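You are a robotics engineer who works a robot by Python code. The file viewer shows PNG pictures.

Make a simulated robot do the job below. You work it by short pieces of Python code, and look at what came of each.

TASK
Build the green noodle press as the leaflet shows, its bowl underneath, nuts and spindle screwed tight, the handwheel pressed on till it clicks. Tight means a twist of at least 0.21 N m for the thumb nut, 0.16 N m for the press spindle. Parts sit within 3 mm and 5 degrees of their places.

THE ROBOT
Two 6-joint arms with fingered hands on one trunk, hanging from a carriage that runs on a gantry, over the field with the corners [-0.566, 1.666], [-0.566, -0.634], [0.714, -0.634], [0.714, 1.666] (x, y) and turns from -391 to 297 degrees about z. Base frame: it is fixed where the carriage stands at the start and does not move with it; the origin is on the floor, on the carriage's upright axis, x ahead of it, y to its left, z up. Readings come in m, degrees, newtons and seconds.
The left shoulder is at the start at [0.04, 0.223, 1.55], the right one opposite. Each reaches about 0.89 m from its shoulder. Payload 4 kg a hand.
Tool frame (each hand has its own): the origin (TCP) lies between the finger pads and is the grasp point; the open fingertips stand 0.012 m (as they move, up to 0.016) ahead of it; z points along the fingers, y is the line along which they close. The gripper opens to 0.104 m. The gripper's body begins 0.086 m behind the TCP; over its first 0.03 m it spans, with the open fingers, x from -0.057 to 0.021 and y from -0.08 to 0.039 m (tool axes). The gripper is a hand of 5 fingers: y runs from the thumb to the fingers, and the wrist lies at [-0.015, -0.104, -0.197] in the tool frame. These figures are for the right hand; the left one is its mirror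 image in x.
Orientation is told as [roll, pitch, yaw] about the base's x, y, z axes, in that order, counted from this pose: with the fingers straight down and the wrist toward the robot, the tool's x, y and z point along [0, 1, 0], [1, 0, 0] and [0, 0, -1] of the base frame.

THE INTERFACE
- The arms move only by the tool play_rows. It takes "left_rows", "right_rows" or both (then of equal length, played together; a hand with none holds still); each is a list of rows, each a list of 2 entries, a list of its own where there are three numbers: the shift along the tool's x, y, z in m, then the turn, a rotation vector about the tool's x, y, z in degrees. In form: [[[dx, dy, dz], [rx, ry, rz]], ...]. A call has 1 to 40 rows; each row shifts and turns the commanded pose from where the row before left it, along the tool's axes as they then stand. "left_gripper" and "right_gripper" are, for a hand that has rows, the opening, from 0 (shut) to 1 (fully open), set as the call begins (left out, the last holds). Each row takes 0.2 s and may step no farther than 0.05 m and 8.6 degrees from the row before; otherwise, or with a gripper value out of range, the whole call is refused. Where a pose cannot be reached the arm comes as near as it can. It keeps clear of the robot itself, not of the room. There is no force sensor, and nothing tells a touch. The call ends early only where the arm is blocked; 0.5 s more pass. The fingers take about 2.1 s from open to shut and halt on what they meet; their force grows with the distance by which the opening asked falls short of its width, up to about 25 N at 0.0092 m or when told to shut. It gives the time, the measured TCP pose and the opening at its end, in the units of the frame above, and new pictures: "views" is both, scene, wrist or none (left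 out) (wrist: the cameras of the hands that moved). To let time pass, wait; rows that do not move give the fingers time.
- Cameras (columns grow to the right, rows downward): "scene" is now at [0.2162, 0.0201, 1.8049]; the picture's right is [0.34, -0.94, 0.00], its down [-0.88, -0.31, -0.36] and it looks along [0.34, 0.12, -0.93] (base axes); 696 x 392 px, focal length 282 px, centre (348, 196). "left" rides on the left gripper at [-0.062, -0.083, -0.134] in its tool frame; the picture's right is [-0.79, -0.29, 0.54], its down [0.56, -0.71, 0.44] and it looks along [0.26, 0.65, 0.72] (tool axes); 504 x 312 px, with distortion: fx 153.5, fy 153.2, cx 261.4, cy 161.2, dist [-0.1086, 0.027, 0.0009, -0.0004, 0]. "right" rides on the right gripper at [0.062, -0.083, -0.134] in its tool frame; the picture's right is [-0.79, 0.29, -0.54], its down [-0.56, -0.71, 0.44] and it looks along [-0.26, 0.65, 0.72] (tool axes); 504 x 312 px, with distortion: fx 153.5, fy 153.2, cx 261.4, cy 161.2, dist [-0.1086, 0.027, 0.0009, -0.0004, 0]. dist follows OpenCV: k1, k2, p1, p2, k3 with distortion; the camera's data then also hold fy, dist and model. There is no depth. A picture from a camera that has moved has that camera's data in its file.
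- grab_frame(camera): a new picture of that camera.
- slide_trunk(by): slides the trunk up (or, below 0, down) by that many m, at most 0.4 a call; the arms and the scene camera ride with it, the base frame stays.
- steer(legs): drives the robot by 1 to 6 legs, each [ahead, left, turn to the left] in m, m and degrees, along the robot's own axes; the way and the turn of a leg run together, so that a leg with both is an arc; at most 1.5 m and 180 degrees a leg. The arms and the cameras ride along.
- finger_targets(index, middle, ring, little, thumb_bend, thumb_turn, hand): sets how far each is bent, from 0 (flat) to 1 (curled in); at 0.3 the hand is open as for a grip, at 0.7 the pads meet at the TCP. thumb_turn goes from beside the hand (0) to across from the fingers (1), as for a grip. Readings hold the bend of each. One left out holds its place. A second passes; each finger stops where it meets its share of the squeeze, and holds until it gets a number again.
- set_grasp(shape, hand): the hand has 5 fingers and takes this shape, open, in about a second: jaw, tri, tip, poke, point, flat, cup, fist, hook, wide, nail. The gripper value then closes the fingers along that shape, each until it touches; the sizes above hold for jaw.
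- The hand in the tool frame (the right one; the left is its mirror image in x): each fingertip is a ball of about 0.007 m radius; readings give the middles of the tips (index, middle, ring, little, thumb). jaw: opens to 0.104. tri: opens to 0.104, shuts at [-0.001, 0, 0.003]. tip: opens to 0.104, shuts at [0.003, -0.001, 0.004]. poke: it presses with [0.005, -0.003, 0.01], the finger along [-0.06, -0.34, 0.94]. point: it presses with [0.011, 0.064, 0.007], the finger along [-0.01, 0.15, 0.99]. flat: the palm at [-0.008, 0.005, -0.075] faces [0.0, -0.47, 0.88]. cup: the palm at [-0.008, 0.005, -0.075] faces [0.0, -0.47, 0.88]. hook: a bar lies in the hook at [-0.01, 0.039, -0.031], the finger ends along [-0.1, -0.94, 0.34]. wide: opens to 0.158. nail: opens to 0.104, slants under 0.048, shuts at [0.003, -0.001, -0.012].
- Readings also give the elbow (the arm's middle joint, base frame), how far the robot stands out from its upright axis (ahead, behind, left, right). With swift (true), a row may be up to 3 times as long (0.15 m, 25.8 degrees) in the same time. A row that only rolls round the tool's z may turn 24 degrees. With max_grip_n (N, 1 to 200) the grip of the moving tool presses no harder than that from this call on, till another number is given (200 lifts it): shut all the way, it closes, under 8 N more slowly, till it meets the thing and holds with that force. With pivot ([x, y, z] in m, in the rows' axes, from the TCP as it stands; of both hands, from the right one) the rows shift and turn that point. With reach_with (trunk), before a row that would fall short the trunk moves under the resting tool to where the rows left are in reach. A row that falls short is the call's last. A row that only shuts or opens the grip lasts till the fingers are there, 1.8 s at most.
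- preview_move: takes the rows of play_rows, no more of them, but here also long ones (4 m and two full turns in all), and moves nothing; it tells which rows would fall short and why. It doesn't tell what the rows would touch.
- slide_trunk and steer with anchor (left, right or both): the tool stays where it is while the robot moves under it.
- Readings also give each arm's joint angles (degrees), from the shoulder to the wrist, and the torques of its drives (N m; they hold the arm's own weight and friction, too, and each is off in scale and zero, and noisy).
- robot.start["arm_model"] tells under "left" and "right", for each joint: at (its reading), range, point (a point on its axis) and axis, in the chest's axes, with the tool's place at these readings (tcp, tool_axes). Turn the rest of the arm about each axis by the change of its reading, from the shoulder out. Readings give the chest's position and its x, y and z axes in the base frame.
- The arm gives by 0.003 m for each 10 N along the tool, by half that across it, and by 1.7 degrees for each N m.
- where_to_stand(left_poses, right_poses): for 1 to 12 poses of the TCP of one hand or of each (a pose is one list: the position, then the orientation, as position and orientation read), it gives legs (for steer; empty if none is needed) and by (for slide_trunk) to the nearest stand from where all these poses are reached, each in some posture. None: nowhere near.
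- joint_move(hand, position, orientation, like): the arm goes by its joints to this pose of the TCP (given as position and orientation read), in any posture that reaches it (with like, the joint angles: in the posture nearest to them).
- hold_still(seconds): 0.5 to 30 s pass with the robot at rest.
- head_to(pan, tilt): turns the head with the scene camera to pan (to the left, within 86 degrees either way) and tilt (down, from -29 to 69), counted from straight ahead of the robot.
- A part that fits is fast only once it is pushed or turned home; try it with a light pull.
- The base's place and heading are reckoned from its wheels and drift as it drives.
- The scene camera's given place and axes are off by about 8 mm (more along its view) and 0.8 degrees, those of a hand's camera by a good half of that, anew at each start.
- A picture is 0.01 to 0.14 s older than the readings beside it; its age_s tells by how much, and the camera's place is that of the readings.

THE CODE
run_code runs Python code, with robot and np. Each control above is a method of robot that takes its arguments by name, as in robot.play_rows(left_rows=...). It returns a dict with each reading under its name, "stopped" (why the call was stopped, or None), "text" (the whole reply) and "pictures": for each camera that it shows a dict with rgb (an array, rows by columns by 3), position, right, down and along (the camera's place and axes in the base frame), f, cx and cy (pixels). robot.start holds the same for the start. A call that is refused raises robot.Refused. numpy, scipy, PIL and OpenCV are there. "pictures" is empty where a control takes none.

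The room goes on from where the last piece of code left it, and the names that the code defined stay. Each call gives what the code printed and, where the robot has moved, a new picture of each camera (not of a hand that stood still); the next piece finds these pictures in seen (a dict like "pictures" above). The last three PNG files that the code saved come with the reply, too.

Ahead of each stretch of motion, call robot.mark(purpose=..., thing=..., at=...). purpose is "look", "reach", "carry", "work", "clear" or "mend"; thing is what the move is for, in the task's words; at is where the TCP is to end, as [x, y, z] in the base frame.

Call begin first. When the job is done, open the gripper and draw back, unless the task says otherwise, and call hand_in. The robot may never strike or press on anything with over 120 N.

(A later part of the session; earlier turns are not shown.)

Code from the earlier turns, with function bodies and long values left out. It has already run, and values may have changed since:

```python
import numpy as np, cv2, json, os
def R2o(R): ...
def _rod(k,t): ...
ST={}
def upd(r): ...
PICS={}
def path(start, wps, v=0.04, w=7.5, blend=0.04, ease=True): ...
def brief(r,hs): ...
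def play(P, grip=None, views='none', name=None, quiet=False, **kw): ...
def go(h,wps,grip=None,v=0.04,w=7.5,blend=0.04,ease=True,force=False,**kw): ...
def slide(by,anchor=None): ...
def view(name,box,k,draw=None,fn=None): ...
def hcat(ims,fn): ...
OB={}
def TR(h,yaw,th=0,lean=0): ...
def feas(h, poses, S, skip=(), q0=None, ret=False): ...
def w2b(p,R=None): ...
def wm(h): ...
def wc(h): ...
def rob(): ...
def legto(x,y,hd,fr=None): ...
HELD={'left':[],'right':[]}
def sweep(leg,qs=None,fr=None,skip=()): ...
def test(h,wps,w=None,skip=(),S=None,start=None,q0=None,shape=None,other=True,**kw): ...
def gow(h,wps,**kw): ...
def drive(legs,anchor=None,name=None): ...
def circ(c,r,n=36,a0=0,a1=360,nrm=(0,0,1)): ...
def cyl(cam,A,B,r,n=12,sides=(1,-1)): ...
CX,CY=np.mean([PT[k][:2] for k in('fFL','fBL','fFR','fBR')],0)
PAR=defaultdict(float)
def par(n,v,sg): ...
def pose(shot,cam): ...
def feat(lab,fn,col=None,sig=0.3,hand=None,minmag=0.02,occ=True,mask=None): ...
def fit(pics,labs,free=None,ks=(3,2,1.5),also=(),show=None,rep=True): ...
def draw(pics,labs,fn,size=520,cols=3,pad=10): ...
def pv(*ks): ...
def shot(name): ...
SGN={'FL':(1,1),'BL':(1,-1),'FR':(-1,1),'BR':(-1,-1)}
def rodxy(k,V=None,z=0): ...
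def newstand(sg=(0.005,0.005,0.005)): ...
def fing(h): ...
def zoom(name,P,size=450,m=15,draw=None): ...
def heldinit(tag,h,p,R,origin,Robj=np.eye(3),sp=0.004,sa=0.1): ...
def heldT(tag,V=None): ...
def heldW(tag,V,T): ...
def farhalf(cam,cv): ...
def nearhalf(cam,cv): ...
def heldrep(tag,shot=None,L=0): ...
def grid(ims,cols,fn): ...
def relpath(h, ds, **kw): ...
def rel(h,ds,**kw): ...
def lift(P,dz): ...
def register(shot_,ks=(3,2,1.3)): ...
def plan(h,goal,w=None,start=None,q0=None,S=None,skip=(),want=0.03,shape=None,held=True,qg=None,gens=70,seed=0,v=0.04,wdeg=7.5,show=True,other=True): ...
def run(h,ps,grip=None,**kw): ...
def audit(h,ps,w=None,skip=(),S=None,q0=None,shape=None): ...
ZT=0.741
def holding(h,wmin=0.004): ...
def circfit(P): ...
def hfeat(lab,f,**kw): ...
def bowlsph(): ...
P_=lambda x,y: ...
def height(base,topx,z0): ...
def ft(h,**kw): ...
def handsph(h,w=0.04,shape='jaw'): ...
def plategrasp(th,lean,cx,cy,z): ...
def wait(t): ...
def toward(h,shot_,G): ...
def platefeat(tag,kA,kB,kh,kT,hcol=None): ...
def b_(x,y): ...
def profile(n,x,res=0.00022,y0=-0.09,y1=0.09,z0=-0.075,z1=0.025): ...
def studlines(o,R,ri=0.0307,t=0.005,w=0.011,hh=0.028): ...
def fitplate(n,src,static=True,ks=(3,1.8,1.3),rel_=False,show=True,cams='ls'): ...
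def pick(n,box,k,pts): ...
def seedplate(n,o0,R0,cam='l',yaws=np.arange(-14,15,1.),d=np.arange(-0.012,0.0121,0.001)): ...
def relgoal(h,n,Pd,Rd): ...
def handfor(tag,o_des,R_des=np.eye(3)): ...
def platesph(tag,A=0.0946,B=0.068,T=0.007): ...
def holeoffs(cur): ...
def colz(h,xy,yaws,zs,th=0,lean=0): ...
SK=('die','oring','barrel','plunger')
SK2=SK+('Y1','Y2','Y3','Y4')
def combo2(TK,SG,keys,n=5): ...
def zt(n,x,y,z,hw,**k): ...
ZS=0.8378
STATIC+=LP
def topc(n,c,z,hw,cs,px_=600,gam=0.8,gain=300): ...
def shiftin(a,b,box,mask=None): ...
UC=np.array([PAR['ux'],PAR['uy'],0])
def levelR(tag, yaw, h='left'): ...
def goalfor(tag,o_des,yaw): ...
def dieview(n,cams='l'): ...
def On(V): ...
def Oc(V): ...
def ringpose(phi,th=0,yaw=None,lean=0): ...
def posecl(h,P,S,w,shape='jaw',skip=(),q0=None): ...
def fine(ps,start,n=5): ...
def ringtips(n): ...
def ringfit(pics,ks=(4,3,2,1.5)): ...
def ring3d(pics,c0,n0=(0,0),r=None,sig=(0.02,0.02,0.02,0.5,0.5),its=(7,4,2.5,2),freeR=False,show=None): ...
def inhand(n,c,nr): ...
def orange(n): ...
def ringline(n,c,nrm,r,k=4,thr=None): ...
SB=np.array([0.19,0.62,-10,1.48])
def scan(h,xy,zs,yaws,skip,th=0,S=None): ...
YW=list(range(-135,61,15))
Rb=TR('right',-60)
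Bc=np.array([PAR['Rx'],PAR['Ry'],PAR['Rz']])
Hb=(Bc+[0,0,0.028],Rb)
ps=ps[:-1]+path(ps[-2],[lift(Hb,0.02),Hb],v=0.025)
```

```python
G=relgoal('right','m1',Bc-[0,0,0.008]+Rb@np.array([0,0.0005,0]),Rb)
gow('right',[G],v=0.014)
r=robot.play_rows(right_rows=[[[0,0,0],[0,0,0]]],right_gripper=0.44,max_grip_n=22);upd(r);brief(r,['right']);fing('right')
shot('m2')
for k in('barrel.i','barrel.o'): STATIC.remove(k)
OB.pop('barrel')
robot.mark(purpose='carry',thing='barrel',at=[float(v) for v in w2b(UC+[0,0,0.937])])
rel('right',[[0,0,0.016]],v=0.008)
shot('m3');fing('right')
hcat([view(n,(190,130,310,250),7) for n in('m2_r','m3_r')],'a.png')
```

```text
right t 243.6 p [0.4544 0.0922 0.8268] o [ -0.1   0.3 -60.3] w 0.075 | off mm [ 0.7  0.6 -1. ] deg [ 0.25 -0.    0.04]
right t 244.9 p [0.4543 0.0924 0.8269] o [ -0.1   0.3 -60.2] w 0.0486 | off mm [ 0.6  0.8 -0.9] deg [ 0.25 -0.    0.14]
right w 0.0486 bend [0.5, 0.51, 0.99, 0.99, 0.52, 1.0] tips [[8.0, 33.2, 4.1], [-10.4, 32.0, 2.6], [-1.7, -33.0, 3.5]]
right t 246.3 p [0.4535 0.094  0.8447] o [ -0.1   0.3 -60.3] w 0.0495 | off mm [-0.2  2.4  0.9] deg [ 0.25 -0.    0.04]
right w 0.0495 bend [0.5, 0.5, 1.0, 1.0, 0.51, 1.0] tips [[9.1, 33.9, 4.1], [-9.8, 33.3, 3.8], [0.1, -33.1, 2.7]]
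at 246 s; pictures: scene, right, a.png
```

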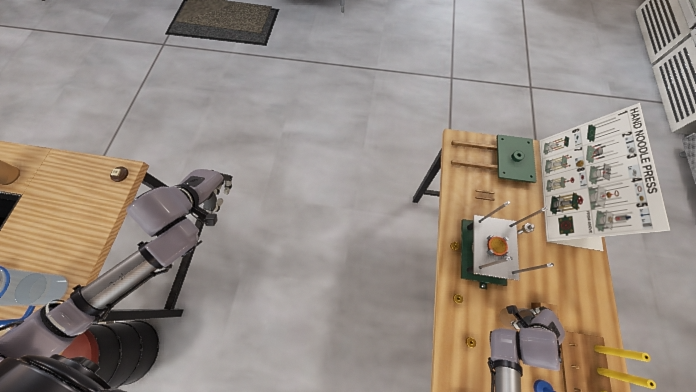

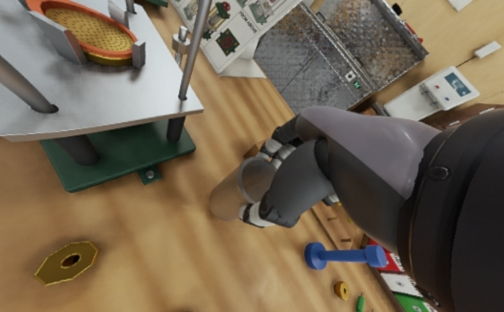

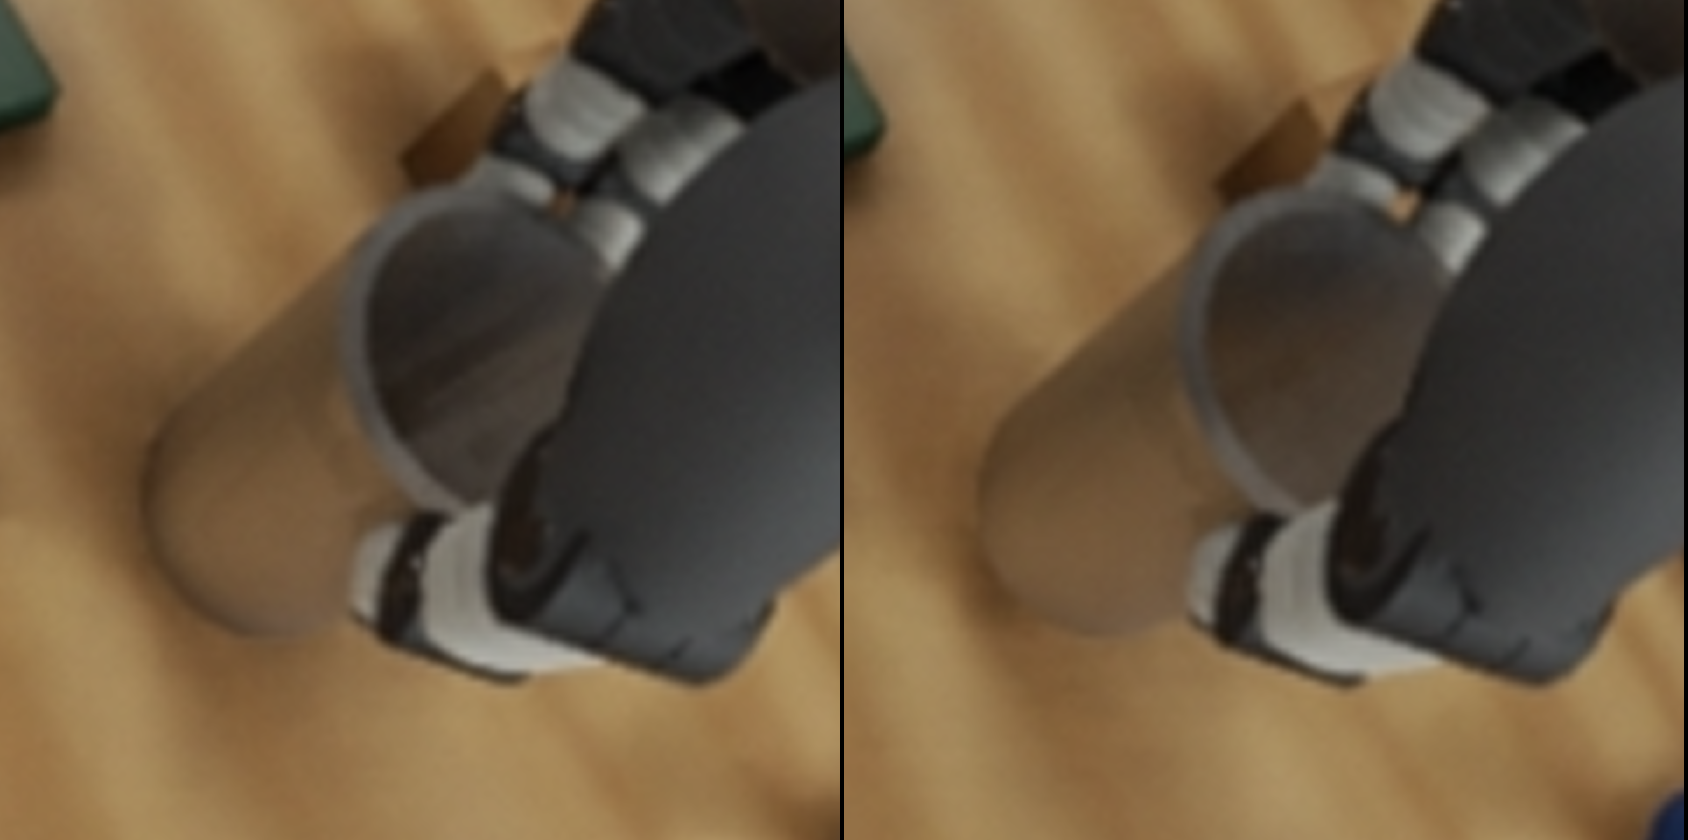

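```python
def heldtube(tag,kr,ki,kL,col=None,u0=0.03,icol=None):
    hfeat(tag+'.c',lambda V,c,o,R:cyl(c,o-R[:,2]*u0,o-R[:,2]*(V[kL]-0.003),V[kr],10),col=col,minmag=0.012)
    hfeat(tag+'.t',lambda V,c,o,R:circ(o,V[kr],30,nrm=R[:,2]),col=col,mask=farhalf,minmag=0.012)
    hfeat(tag+'.b',lambda V,c,o,R:circ(o-R[:,2]*V[kL],V[kr],30,nrm=R[:,2]),col=col,mask=nearhalf,minmag=0.012)
    hfeat(tag+'.i',lambda V,c,o,R:circ(o,V[ki],30,nrm=R[:,2]),col=icol or (1,1,1),minmag=0.012)
    return [tag+s_ for s_ in('.c','.t','.b','.i')]
par('RL',0.0946,0.001)
def fitheld(n,src,mk,h='right',cams='rs',ks=(2.5,1.8,1.3),free=(),show=True,sp=0.003,sa=0.05,rel_=True):
    tag=src[0].split('@')[0]+'@'+n;p,R=pose(n,h)
    o_,R_=heldW(src[0],PAR,pose(n if rel_ else src[1],h))
    heldinit(tag,h,p,R,o_,R_,sp=sp,sa=sa);L=mk(tag);pics=[n+'_'+c_ for c_ in cams]
    fit(pics,L+STATIC,free=lambda k:k.startswith((tag+':','j:'+n+':')) or k in free,ks=ks)
    if show: draw(pics,L,'a.png',size=800 if len(pics)<3 else 600,cols=3)
    o_,R_=heldW(tag,PAR,pose(n,h));print('origin',o_,'axis',np.degrees(R_[:2,2]).round(2));heldrep(tag)
    return tag,n
mkbar=lambda tag:heldtube(tag,'Rr','Ri','RL')
fit(['m2_r','m2_s'],STATIC,free=lambda k:k.startswith('j:m2'),ks=(2.5,1.5),rep=False)
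heldinit('HR','right',*pose('m2','right'),Bc)
cb=fitheld('m2',('HR','m2'),mkbar,show=False);cb=fitheld('m3',cb,mkbar)
def tubesph(tag,r,L,n=5,m=10):
    t,Ro=heldT(tag);return [(t+Ro@np.array([(r-0.006)*np.cos(a_),(r-0.006)*np.sin(a_),-z]),0.0065) for z in np.linspace(0.005,L-0.005,n) for a_ in np.linspace(0,2*np.pi,m,endpoint=False)]
HELD['right']=tubesph(cb[0],0.0296,0.0946,n=8,m=14)
UC2=UC+[-0.0002,-0.0005,0]
Gh=goalfor(cb[0],UC2+[0,0,ZS+0.027+0.008+0.0946],-55);print(Gh[0],R2o(Gh[1]))
p,R=wc('right');zt=1.043
wps=[(np.array([p[0]+0.005,p[1]+0.02,0.93]),R),(np.array([0.50,CY,zt]),Gh[1]),(np.array([0.585,CY,zt+0.004]),Gh[1]),(np.array([Gh[0][0],Gh[0][1],zt]),Gh[1]),Gh]
ps=path((p,R),wps,v=0.035,blend=0.035);audit('right',fine(ps,(p,R),3),w=0.05,skip=('table','die'))
```

```text
m2_r 54 med 0.14 jit [-0.3  0.7  0.4] [0.01 0.03 0.08]
m2_s 227 med 0.11 jit [-0.1  0.1 -0.3] [ 0.01  0.01 -0.02]
origin [0.455  0.0914 0.8352] axis [0.11 0.42]
HR@m2 d [ 0.8 -1.4 -0.5] rot [-0.44  0.1  -0.  ] sd [0.19 0.63 0.9 ] [0.29 0.73 2.86]
m3_r 83 med 0.22 jit [-0.5  0.3  0. ] [-0.01  0.03  0.06]
m3_s 216 med 0.11 jit [-0.1  0.  -0.3] [ 0.01  0.02 -0.01]
origin [0.4545 0.0917 0.8501] axis [-0.33  0.2 ]
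HR@m3 d [ 0.1 -0.4 -1.9] rot [ 0.19 -0.49 -0.  ] sd [0.16 0.34 0.46] [0.16 0.14 2.86]
[0.6569 0.1658 0.9617] [ -0.4096   0.6745 -55.0024]
right rows 45 err 0.0000 margin 25 jump 3 q5 -48 [ 13.   2.  78. -25. -67.  49.] [(0.0082, 'studBL', 'held'), (0.0083, 'studBR', 'held'), (0.0084, 'studFR', 'held')]
at 246 s; pictures: a.png
```

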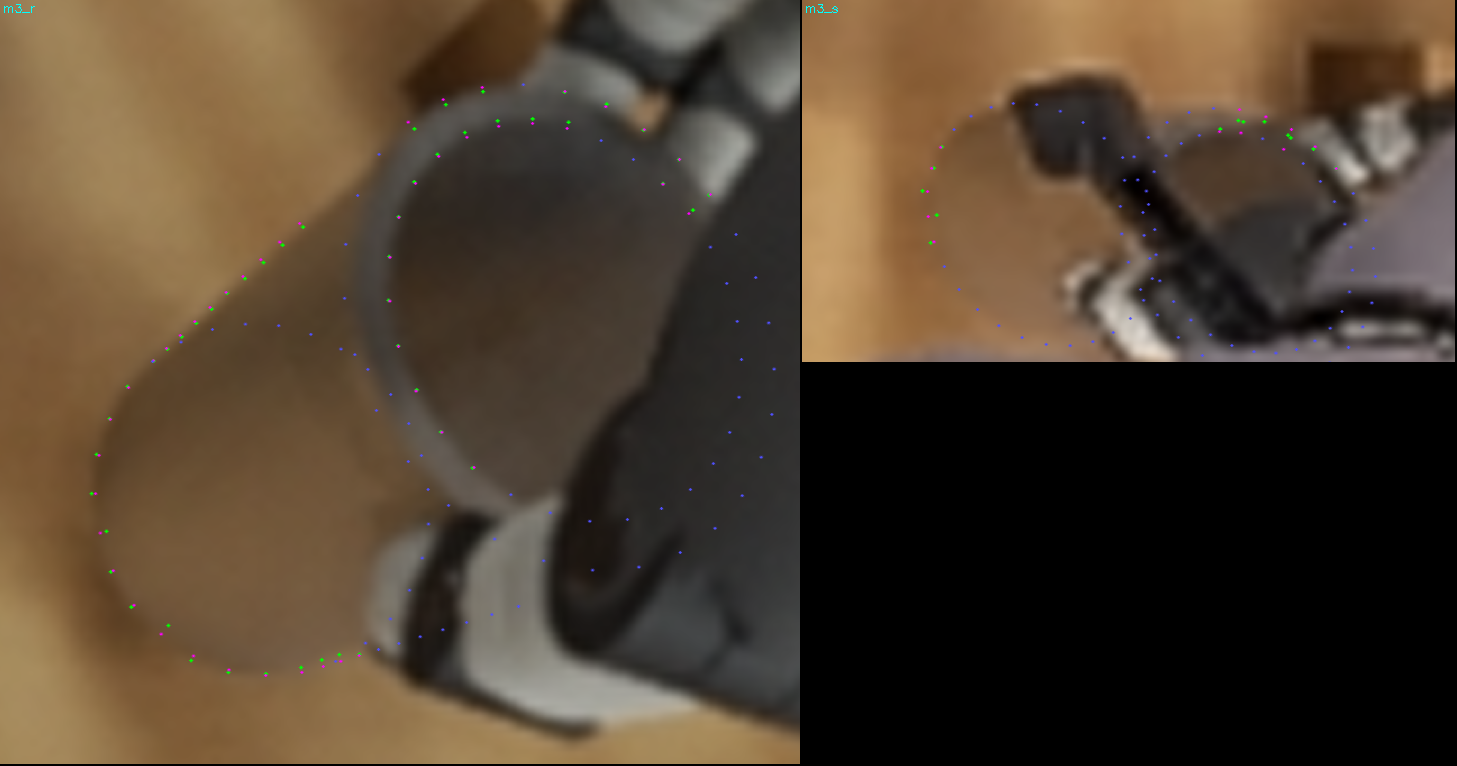

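```python
audit('right',fine(ps,(p,R),3),w=0.05,skip=('table','die','studBL','studBR','studFL','studFR'))
robot.mark(purpose='carry',thing='barrel',at=[float(v) for v in w2b(Gh[0])])
run('right',ps);shot('m4');fing('right')
cb=fitheld('m4',cb,mkbar)
def botoff(cb,L,tgt,h='right'):
    o_,R_=heldW(cb[0],PAR,pose(cb[1],h));b=o_-R_[:,2]*L;print('bottom off',((b-tgt)[:2]*1000).round(1),'top off',((o_-tgt)[:2]*1000).round(1),'bottom z %.4f'%b[2]);return b
botoff(cb,0.0946,UC2)
```

```text
right rows 45 err 0.0000 margin 25 jump 3 q5 -48 [ 13.   2.  78. -25. -67.  49.] [(0.0148, 'rodBR', 'held'), (0.0178, 'rodFR', 'held'), (0.0248, 'rodBL', 'f0')]
right t 249.8 p [0.656  0.1672 0.9621] o [ -0.3   0.6 -55.2] w 0.0495 | off mm [-0.5  0.8  0.4] deg [ 0.   -0.13 -0.21]
right w 0.0495 bend [0.5, 0.5, 1.0, 1.0, 0.51, 1.0] tips [[9.1, 33.9, 4.1], [-9.8, 33.3, 3.8], [0.1, -33.1, 2.7]]
m4_r 191 med 0.14 jit [0.1 0.8 0.2] [-0.08 -0.01  0.01]
m4_s 156 med 0.09 jit [-0.1  0.  -0.3] [ 0.01  0.01 -0.01]
origin [0.658  0.1659 0.9677] axis [0.9  0.62]
HR@m4 d [ 0.2  0.2 -0.6] rot [-0.43  1.05 -0.  ] sd [0.17 0.4  0.54] [0.18 0.14 2.86]
bottom off [-1.4  0.5] top off [0.  1.5] bottom z 0.8731
at 250 s; pictures: scene, right, a.png
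```

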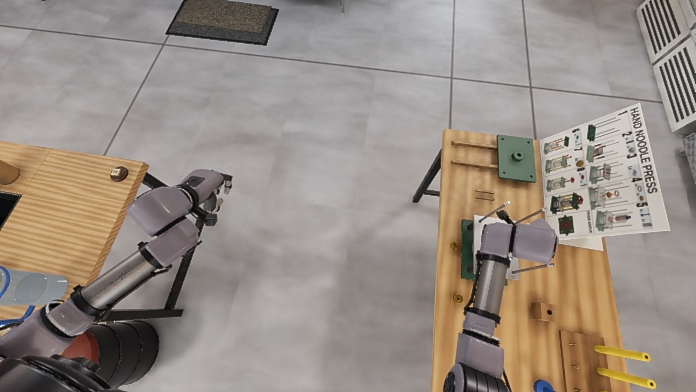

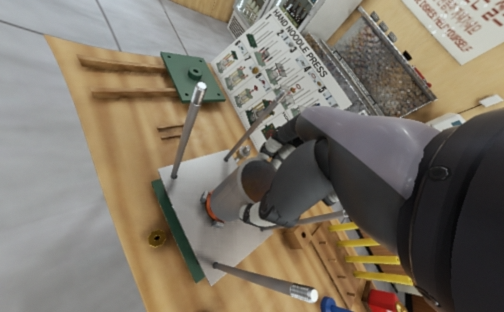

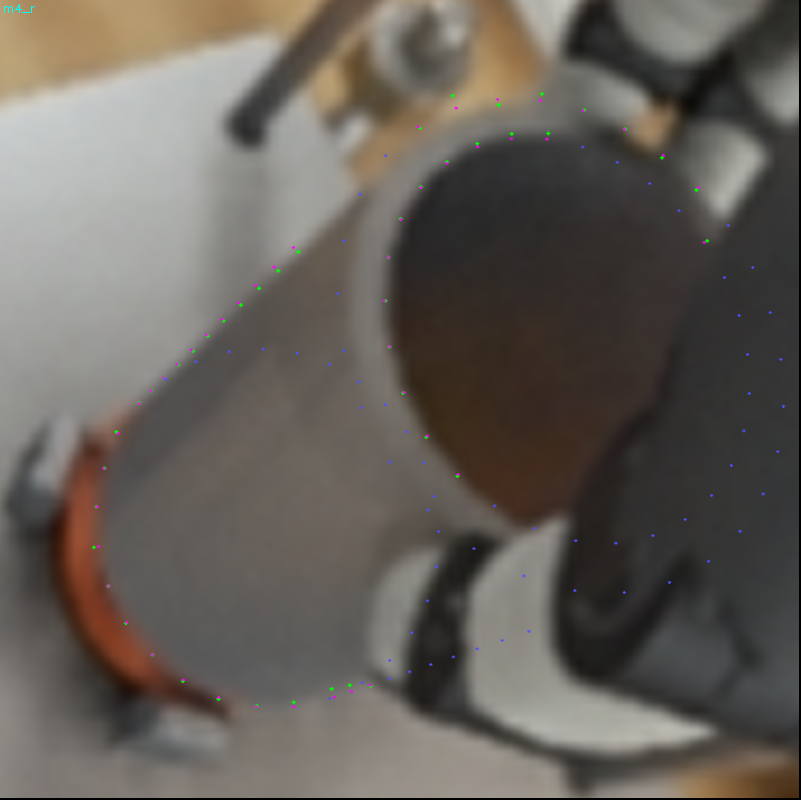

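```python
def uprightgoal(cb,o_des,h='right'):
    # commanded pose that brings the held part's origin to o_des, its axis upright, the hand's yaw kept
    Pm,Rm=pose(cb[1],h);t,Ro=heldT(cb[0]);z=Rm@Ro[:,2];ax=np.cross(z,[0,0,1.]);s_=np.linalg.norm(ax);Rd=(_rod(ax/s_,np.arcsin(s_)) if s_>1e-9 else np.eye(3))@Rm
    return relgoal(h,cb[1],np.array(o_des)-Rd@t,Rd)
G=uprightgoal(cb,UC2+[0,0,ZS+0.027+0.004+0.0946]);print(G[0]-wc('right')[0],R2o(G[1]))
gow('right',[G,lift(G,-0.0155)],v=0.005,w=1,blend=0.001)
shot('m5');cb=fitheld('m5',cb,mkbar);botoff(cb,0.0946,UC2);print(ST['right_joint torques'],PICS['m4_r']['st']['right_joint torques'])
```

```text
[ 0.     -0.0014 -0.0043] [  0.6827   0.6632 -54.9897]
right t 251.3 p [0.6565 0.1656 0.9422] o [  0.5   0.5 -55.2] w 0.0495 | off mm [-0.1  0.6  0.3] deg [-0.24  0.06 -0.22]
m5_r 169 med 0.17 jit [ 0.3  0.4 -0. ] [-0.1   0.01 -0.04]
m5_s 163 med 0.09 jit [-0.1  0.1 -0.3] [ 0.01  0.01 -0.01]
origin [0.6578 0.1652 0.9493] axis [0.2 0.2]
HR@m5 d [-0.2  0.9  1.5] rot [ 0.04  0.02 -0.  ] sd [0.17 0.4  0.55] [0.19 0.16 2.86]
bottom off [-0.5  0.4] top off [-0.1  0.8] bottom z 0.8547
[18.48, 2.62, -0.19, 11.73, -2.05, 0.61, 0.08] [17.77, 3.88, 0.05, 12.6, -2.01, 0.72, 0.09]
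at 251 s; pictures: scene, right, a.png
```

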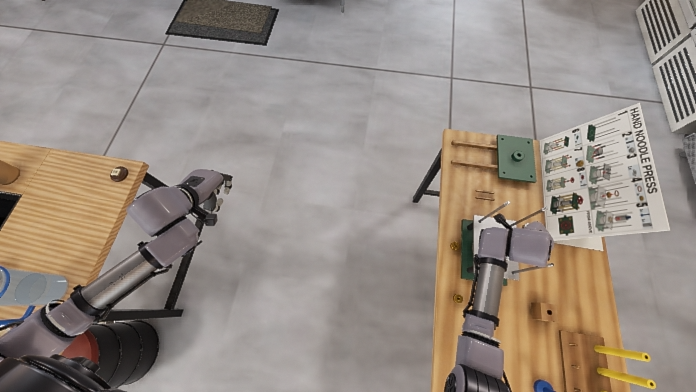

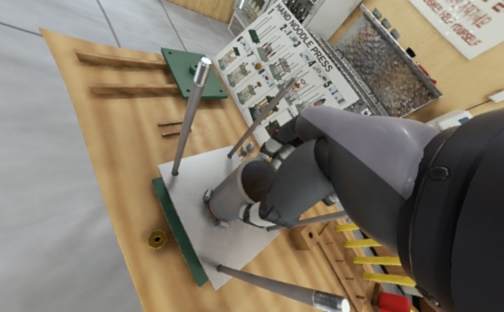

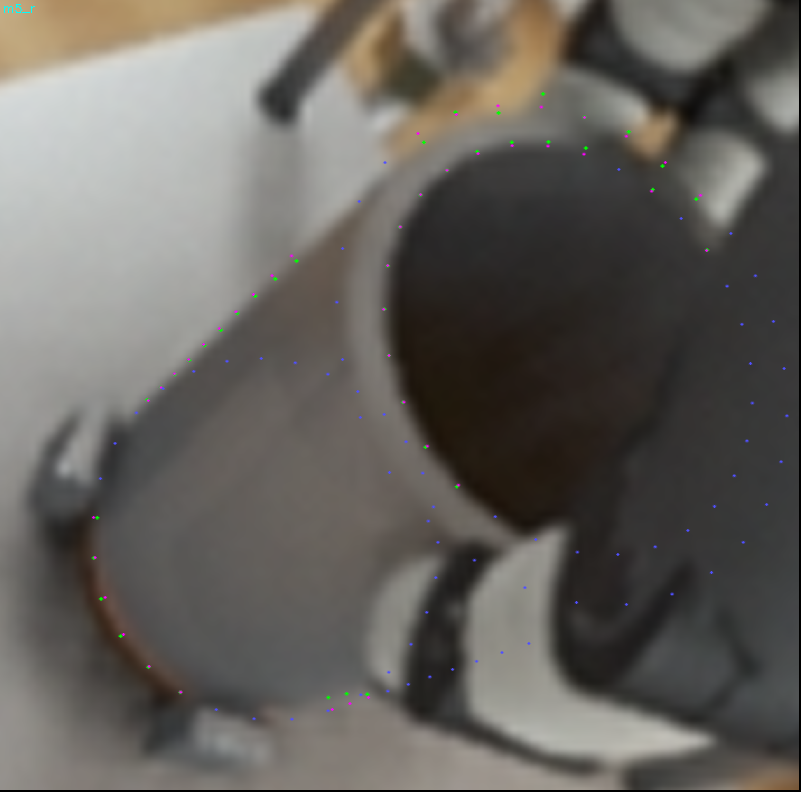

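```python
rel('right',[[0.0002,-0.0003,-0.0052]],v=0.003)
print(ST['right_joint torques']);shot('m6')
HELD['right']=[];OB['barrel']=('c',UC2[0],UC2[1],0.0296,ZS,ZS+0.0125+0.0946)
Pc=np.array([0.271,-0.001,0.865]);Rp=TR('right',-120);Hp_=(Pc+[0,0,0.026],Rp)
p,R=wc('right');up=(p+[0,0,0.035],R)
q1=test('right',[up],w=0.068,skip=('barrel',))
ps_=plan('right',lift(Hp_,0.02),w=0.068,start=up,q0=q1,want=0.025,gens=50)
audit('right',fine(ps_,up,3),w=0.068,q0=q1);print([p_.round(2).tolist() for p_,R_ in ps_[::2]])
ims=[zoom(n,np.array([Pc+[0,0,0.005],[0.271,-0.001,ZT]]),size=600,m=22) for n in('j2_r','j3_r','m1_r','l7_l','k0_s','i5_l')];grid(ims,3,'a.png')
```

```text
right t 252.3 p [0.6572 0.1661 0.9387] o [  0.6   0.5 -55.2] w 0.0495 | off mm [0.4 1.4 2. ] deg [-0.18 -0.03 -0.22]
[16.23, 2.92, -0.23, 9.64, -1.73, 0.43, 0.03]
right rows 1 err 0.0000 margin 26 jump 6 q5 -68 other 0.495 [ 13.   3.  81. -23. -68.  48.] [(0.0218, 'rodBL', 'f0'), (0.0295, 'rodBR', 'd3'), (0.0326, 'rodFR', 'thb')]
right plan rows 14 len 0.47 (direct 0.42) minclear 0.019 lack 0.000 margin 26 q5 -68 q [-32.  39.  96.   3. -82. 124.]
right rows 42 err 0.0000 margin 26 jump 3 q5 -69 [-32.  39.  96.   3. -82. 124.] [(0.0218, 'rodBR', 'f3'), (0.0219, 'rodBL', 'f0'), (0.0247, 'barrel', 't0')]
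[[0.66, 0.16, 0.99], [0.61, 0.13, 1.03], [0.54, 0.1, 1.01], [0.48, 0.08, 0.98], [0.42, 0.06, 0.95], [0.35, 0.03, 0.92], [0.28, 0.01, 0.91]]
at 252 s; pictures: scene, right, a.png
```

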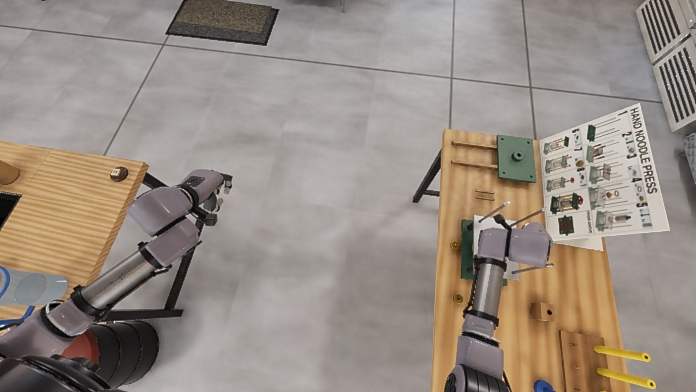

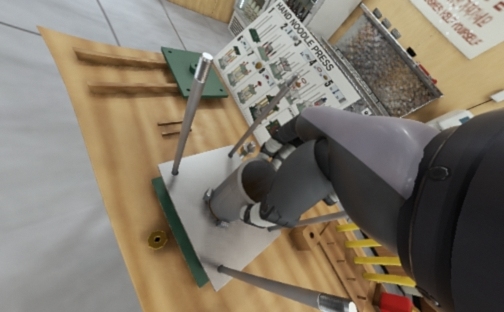

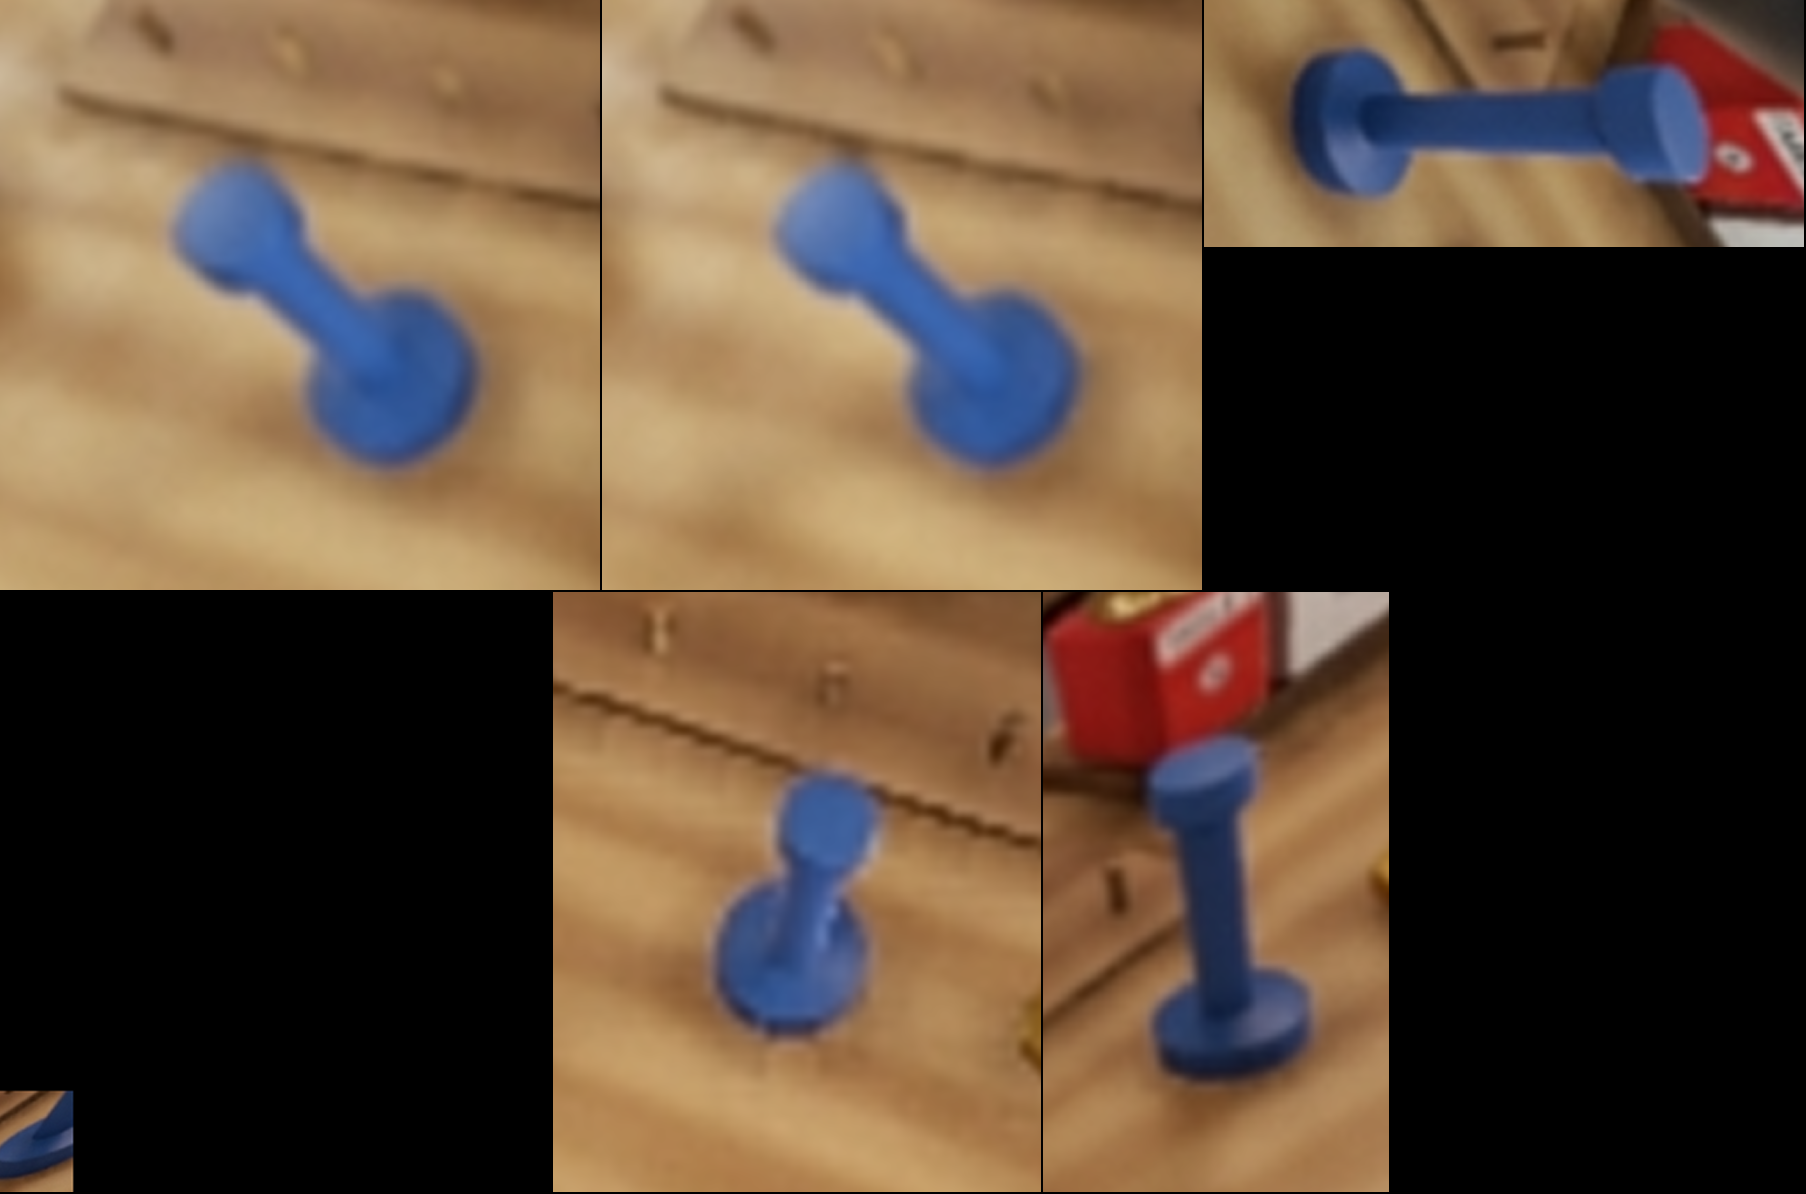

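```python
par('Px',0.271,0.004);par('Py',-0.001,0.004);par('Pz',0.865,0.004);par('Ph',0.014,0.002);par('Pk',0.016,0.005);par('Ps',0.009,0.002);par('Pr',0.0235,0.002);par('Pp',0.012,0.004);par('P0',ZT,0.0005)
BLU=(0.7,0.2,-0.7)
def plunger(add,O):
    # add(label,fn(V,cam,o,z)); o: centre of the head's top
    L=lambda V:V['Pz']-V['P0']
    add('ht',lambda V,c,o,z:circ(o,V['Ph'],20,nrm=z),farhalf)
    add('hc',lambda V,c,o,z:cyl(c,o-z*0.002,o-z*(V['Pk']-0.002),V['Ph'],4),None)
    add('hb',lambda V,c,o,z:circ(o-z*V['Pk'],V['Ph'],20,nrm=z),lambda cam,cv:nearhalf(cam,cv)&(np.abs(np.einsum('ni,ni->n',cv[2],(cam['position']-cv[0])/np.linalg.norm((cam['position']-cv[0])[:,:2],axis=1)[:,None]))<0.6))
    add('s',lambda V,c,o,z:cyl(c,o-z*0.04,o-z*0.075,V['Ps'],8),None)
    add('pb',lambda V,c,o,z:circ(o-z*L(V),V['Pr'],28,nrm=z),nearhalf)
    add('pt',lambda V,c,o,z:circ(o-z*(L(V)-V['Pp']),V['Pr'],28,nrm=z),lambda cam,cv:farhalf(cam,cv)&(np.abs(np.einsum('ni,ni->n',cv[2],(cam['position']-cv[0])/np.linalg.norm((cam['position']-cv[0])[:,:2],axis=1)[:,None]))<0.8))
    return [O+'.'+k for k in('ht','hc','hb','s','pb','pt')]
LPL=plunger(lambda l,f,m:feat('plunger.'+l,lambda V,c,f=f:f(V,c,np.array([V['Px'],V['Py'],V['Pz']]),np.array([0,0,1.])),col=BLU,mask=m,minmag=0.01),'plunger')
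pics=['j2_r','j3_r','m1_r','m2_r','k0_s','i5_l','i7_l','i8_l','j1_s']
fit(pics,LPL,free=lambda k:k in('Px','Py','Pz','Ph','Pk','Ps','Pr','Pp'),ks=(3,2,1.5),rep=False);pv('Px','Py','Pz','Ph','Pk','Ps','Pr','Pp')
draw(pics,LPL,'b.png',size=400,cols=5)
Pc=np.array([PAR['Px'],PAR['Py'],PAR['Pz']]);Hp_=(Pc+[0,0,0.026],Rp)
p,R=wc('right')
robot.mark(purpose='clear',thing='barrel',at=[float(v) for v in w2b(up[0])])
play({'right':[w2b(p+[0,0,0.001],R)]*2},grip=0.66)
psP=path(wc('right'),[up]+ps_[1:-1]+[lift(Hp_,0.015),Hp_],v=0.036,blend=0.012)
audit('right',fine(psP,wc('right'),2),w=0.068,skip=('barrel',))
robot.mark(purpose='reach',thing='blue plunger',at=[float(v) for v in w2b(Pc-[0,0,0.005])])
run('right',psP[:3]);shot('m7')
run('right',psP[3:],grip=0.43);shot('m8');fing('right')
fit(['m7_r','m7_s'],STATIC,free=lambda k:k.startswith('j:m7'),ks=(2.5,1.5))
fit(['m8_r'],STATIC+LPL,free=lambda k:k.startswith('j:m8'),ks=(2.5,1.5));draw(['m8_r'],LPL,'a.png',size=600,pad=25)
view('m7_r',(150,120,330,290),5,fn='c.png')
```

```text
Px=0.2720(0.1) Py=-0.0028(0.1) Pz=0.8674(0.2) Ph=0.0136(0.1) Pk=0.0146(0.5) Ps=0.0091(0.1) Pr=0.0237(0.1) Pp=0.0183(0.2)
right t 254.0 p [0.6574 0.1657 0.9384] o [  0.6   0.5 -55.2] w 0.0695 | off mm [0.6 1.  0.7] deg [-0.18 -0.03 -0.22]
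right rows 32 err 0.0000 margin 26 jump 4 q5 -63 [-29.  36.  92.   1. -80. 122.] [(0.0176, 'rodBR', 'd3'), (0.0218, 'rodBL', 'f0'), (0.0229, 'rodFR', 'wrist')]
right t 255.1 p [0.6371 0.1444 1.0161] o [ -0.7  -1.3 -59.6] w 0.0695 | off mm [-2.   1.9 -0.2] deg [ 0.1  -0.14  0.11]
right t 258.1 p [ 0.2719 -0.0004  0.8916] o [   0.1   -0.1 -120.1] w 0.0448 | off mm [ 0.3  1.9 -1.8] deg [-0.14 -0.04 -0.11]
right w 0.0448 bend [0.53, 0.53, 0.95, 0.96, 0.53, 1.0] tips [[8.3, 29.5, 4.2], [-10.1, 29.0, 3.7], [-0.2, -30.2, 2.1]]
m7_r 138 med 0.16 jit [ 0.1  0.4 -0.4] [-0.09 -0.06 -0.02]
m7_s 157 med 0.09 jit [-0.  -0.2 -0.4] [ 0.    0.01 -0.01]
m8_r 141 med 0.12 jit [0.2 0.7 0.7] [-0.15  0.05 -0.07]
at 258 s; pictures: scene, right, b.png, a.png, c.png
```

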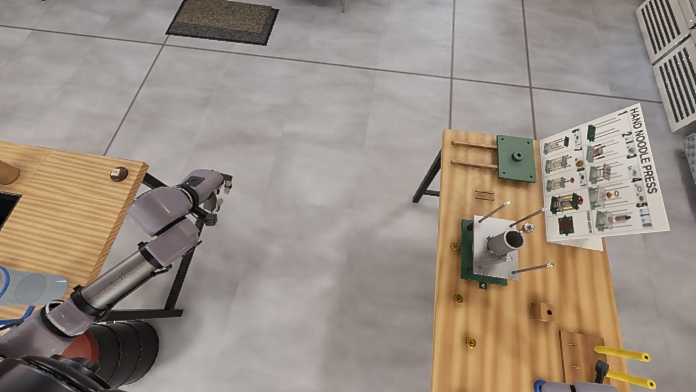

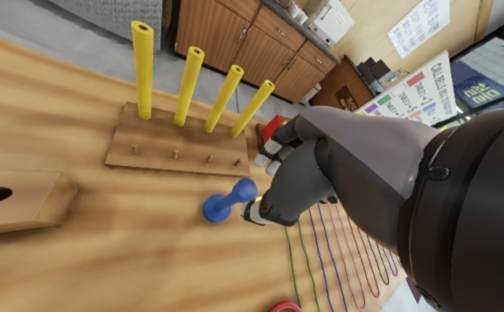

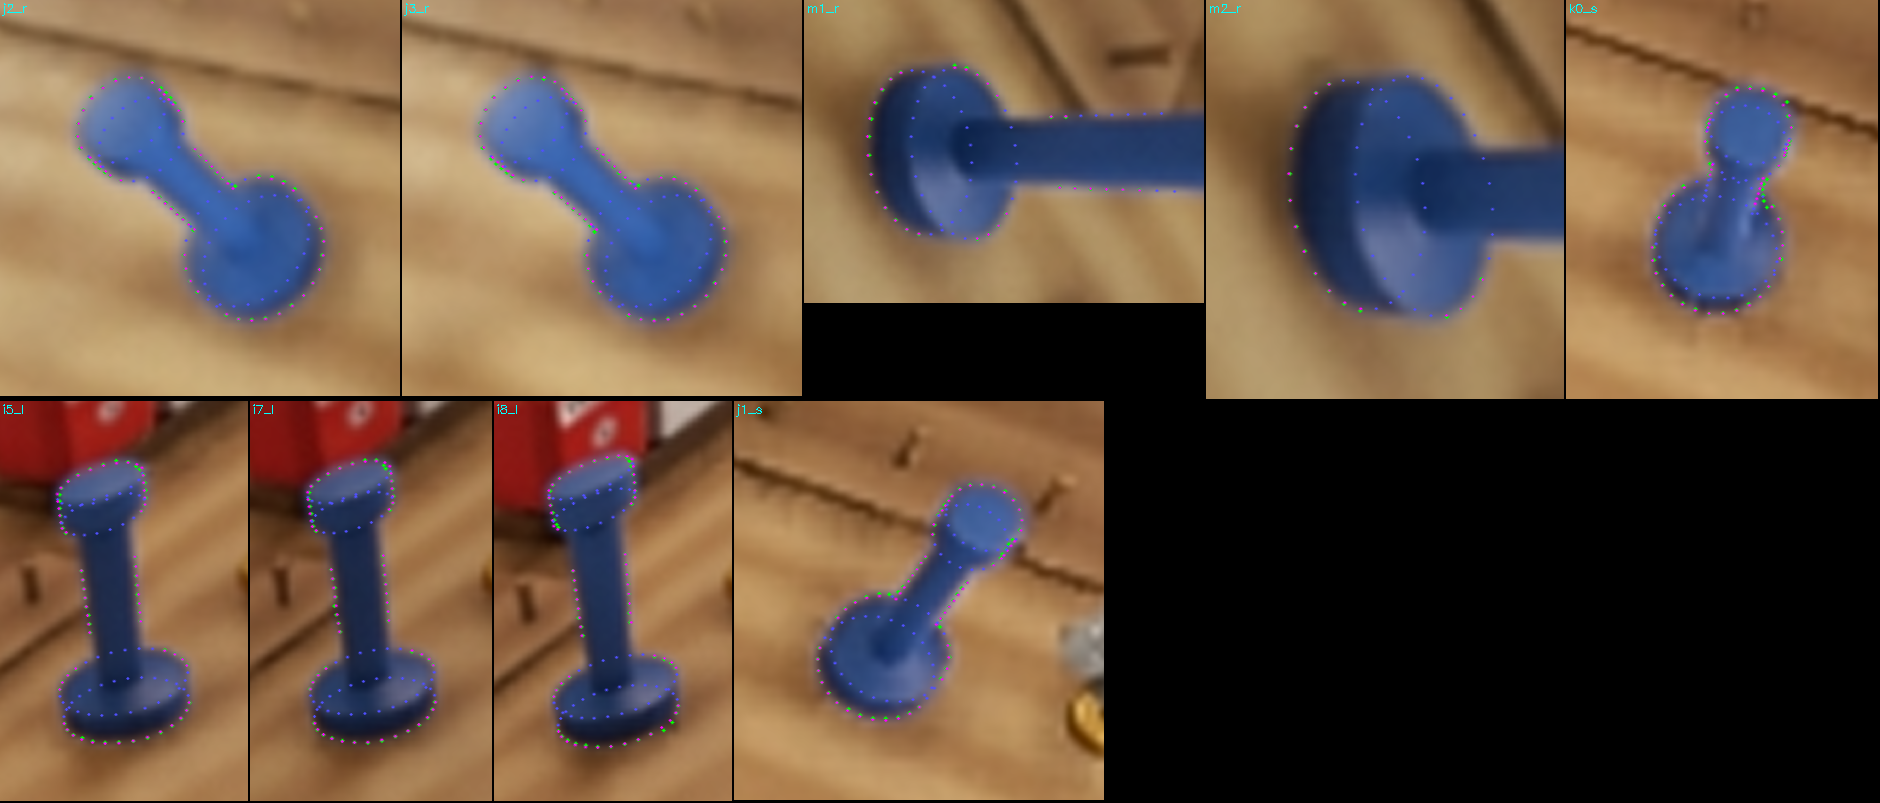

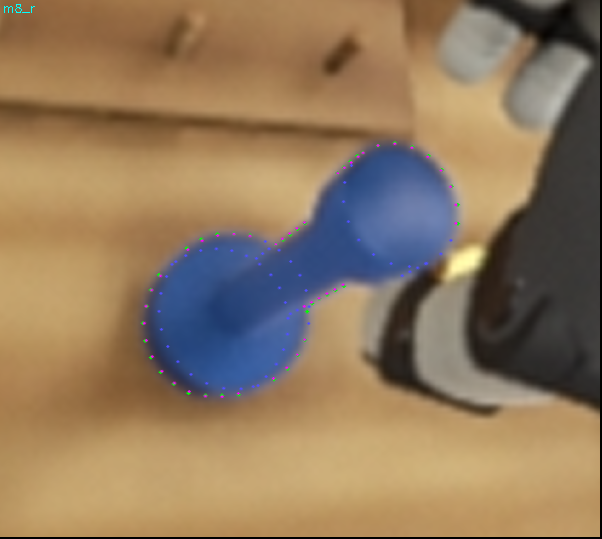

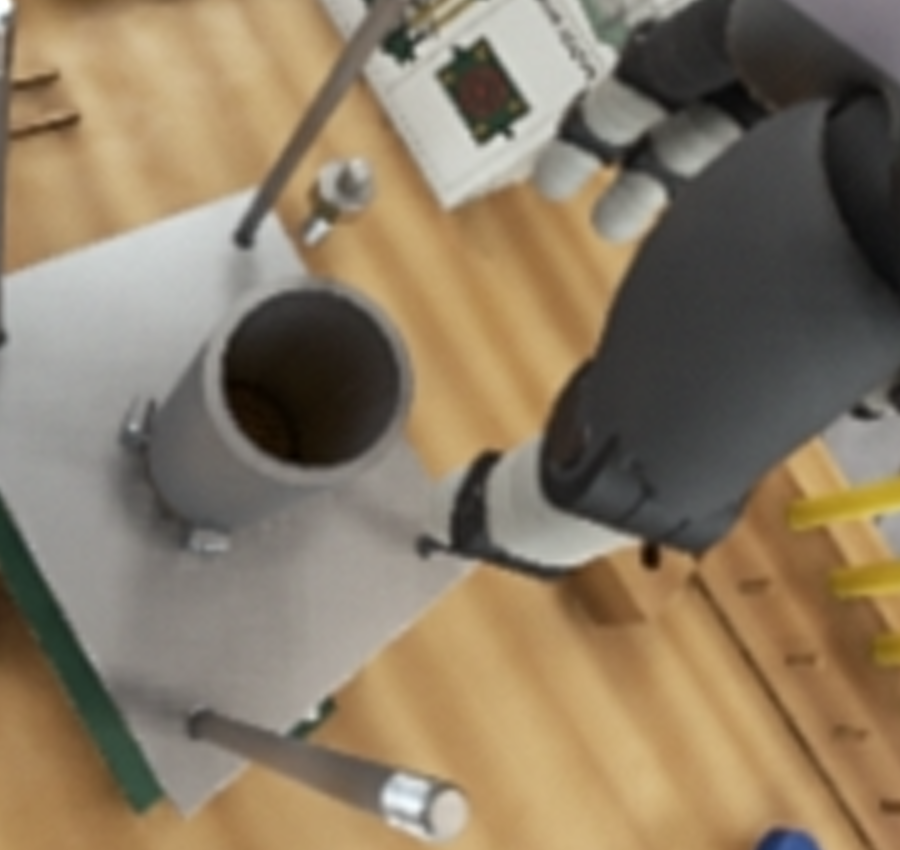

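```python
import inspect
import glob,re,os
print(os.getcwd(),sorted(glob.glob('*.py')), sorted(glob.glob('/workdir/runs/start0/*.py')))
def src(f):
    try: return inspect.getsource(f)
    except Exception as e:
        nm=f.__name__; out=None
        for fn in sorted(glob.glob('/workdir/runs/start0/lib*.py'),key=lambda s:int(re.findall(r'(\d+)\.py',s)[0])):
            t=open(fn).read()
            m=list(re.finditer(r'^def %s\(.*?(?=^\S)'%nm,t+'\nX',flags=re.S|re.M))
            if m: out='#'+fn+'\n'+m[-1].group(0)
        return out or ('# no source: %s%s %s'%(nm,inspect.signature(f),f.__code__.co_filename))
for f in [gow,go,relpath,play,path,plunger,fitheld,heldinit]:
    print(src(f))
```

```text
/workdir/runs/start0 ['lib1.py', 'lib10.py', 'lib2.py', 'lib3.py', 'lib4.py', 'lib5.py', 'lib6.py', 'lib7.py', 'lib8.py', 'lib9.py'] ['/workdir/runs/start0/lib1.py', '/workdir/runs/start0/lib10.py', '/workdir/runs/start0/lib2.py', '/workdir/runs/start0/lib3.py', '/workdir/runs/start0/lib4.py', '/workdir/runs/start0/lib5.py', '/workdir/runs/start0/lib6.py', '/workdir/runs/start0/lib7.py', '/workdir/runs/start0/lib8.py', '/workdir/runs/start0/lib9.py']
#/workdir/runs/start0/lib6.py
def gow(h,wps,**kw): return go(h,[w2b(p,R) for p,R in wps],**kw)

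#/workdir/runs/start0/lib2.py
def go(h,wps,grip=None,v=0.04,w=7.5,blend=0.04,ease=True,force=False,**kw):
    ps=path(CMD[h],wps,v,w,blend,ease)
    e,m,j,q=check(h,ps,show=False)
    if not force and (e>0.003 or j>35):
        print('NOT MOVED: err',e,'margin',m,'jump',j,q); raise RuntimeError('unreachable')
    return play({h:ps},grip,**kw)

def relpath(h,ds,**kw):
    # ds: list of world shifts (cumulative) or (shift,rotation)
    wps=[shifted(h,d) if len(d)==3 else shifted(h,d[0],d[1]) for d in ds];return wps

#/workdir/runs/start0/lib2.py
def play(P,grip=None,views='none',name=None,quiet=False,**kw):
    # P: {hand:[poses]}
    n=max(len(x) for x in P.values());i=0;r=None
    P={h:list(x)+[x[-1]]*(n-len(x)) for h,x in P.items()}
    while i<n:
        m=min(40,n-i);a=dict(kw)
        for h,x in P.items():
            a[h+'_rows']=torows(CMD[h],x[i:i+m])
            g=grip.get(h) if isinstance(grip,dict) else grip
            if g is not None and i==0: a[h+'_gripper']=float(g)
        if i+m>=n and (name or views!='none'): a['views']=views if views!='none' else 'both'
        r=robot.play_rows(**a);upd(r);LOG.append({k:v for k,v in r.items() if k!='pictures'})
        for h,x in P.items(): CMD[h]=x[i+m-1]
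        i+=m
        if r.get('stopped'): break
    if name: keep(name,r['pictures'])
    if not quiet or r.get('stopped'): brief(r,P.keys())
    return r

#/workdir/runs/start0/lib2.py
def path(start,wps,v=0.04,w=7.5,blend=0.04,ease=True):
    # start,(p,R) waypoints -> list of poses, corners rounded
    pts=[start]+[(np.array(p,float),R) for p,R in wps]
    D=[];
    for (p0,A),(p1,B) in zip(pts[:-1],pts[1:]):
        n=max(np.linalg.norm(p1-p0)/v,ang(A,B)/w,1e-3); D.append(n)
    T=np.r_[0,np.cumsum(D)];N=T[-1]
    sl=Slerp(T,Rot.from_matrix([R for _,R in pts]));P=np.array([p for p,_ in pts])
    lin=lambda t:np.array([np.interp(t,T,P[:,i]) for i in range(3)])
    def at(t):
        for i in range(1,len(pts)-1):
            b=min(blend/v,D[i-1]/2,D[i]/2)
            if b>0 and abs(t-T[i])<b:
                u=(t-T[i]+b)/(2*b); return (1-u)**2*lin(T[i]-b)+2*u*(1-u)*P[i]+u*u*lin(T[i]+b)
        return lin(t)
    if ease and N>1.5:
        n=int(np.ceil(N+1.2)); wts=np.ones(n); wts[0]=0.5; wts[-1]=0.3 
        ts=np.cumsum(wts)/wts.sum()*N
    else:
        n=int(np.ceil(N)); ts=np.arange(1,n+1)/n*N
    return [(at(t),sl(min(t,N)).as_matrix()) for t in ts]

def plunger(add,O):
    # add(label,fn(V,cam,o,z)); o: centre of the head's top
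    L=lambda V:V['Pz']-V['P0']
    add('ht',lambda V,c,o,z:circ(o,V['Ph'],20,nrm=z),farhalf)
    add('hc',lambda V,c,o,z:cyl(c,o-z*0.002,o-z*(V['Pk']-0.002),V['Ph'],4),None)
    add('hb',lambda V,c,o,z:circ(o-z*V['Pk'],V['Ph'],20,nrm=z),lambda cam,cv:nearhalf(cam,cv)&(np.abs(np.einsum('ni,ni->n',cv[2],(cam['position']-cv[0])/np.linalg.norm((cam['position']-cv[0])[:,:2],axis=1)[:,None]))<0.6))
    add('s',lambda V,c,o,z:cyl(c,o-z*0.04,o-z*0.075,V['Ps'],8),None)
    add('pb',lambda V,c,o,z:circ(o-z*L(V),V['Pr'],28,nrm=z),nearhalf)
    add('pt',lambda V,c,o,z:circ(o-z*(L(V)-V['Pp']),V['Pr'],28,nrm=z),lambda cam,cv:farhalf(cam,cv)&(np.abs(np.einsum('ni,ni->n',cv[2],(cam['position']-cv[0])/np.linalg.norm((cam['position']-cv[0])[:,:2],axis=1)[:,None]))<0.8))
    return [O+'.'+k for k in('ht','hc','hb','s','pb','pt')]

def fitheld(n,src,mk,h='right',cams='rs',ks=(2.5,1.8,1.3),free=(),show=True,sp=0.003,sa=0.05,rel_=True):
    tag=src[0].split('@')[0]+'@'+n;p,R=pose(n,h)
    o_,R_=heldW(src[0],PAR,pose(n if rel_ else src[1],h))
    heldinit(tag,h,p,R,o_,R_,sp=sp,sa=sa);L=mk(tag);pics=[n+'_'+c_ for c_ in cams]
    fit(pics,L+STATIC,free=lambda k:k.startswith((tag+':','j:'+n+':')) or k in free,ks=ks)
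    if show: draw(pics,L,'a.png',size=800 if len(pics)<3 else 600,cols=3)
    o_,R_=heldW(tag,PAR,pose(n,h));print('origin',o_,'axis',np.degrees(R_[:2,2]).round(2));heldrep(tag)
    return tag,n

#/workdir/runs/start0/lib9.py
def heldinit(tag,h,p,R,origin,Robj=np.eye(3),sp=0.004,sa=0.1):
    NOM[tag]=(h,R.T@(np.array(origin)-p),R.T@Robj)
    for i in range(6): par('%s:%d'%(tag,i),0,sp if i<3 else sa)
at 258 s; pictures: none, as the robot has not moved
```

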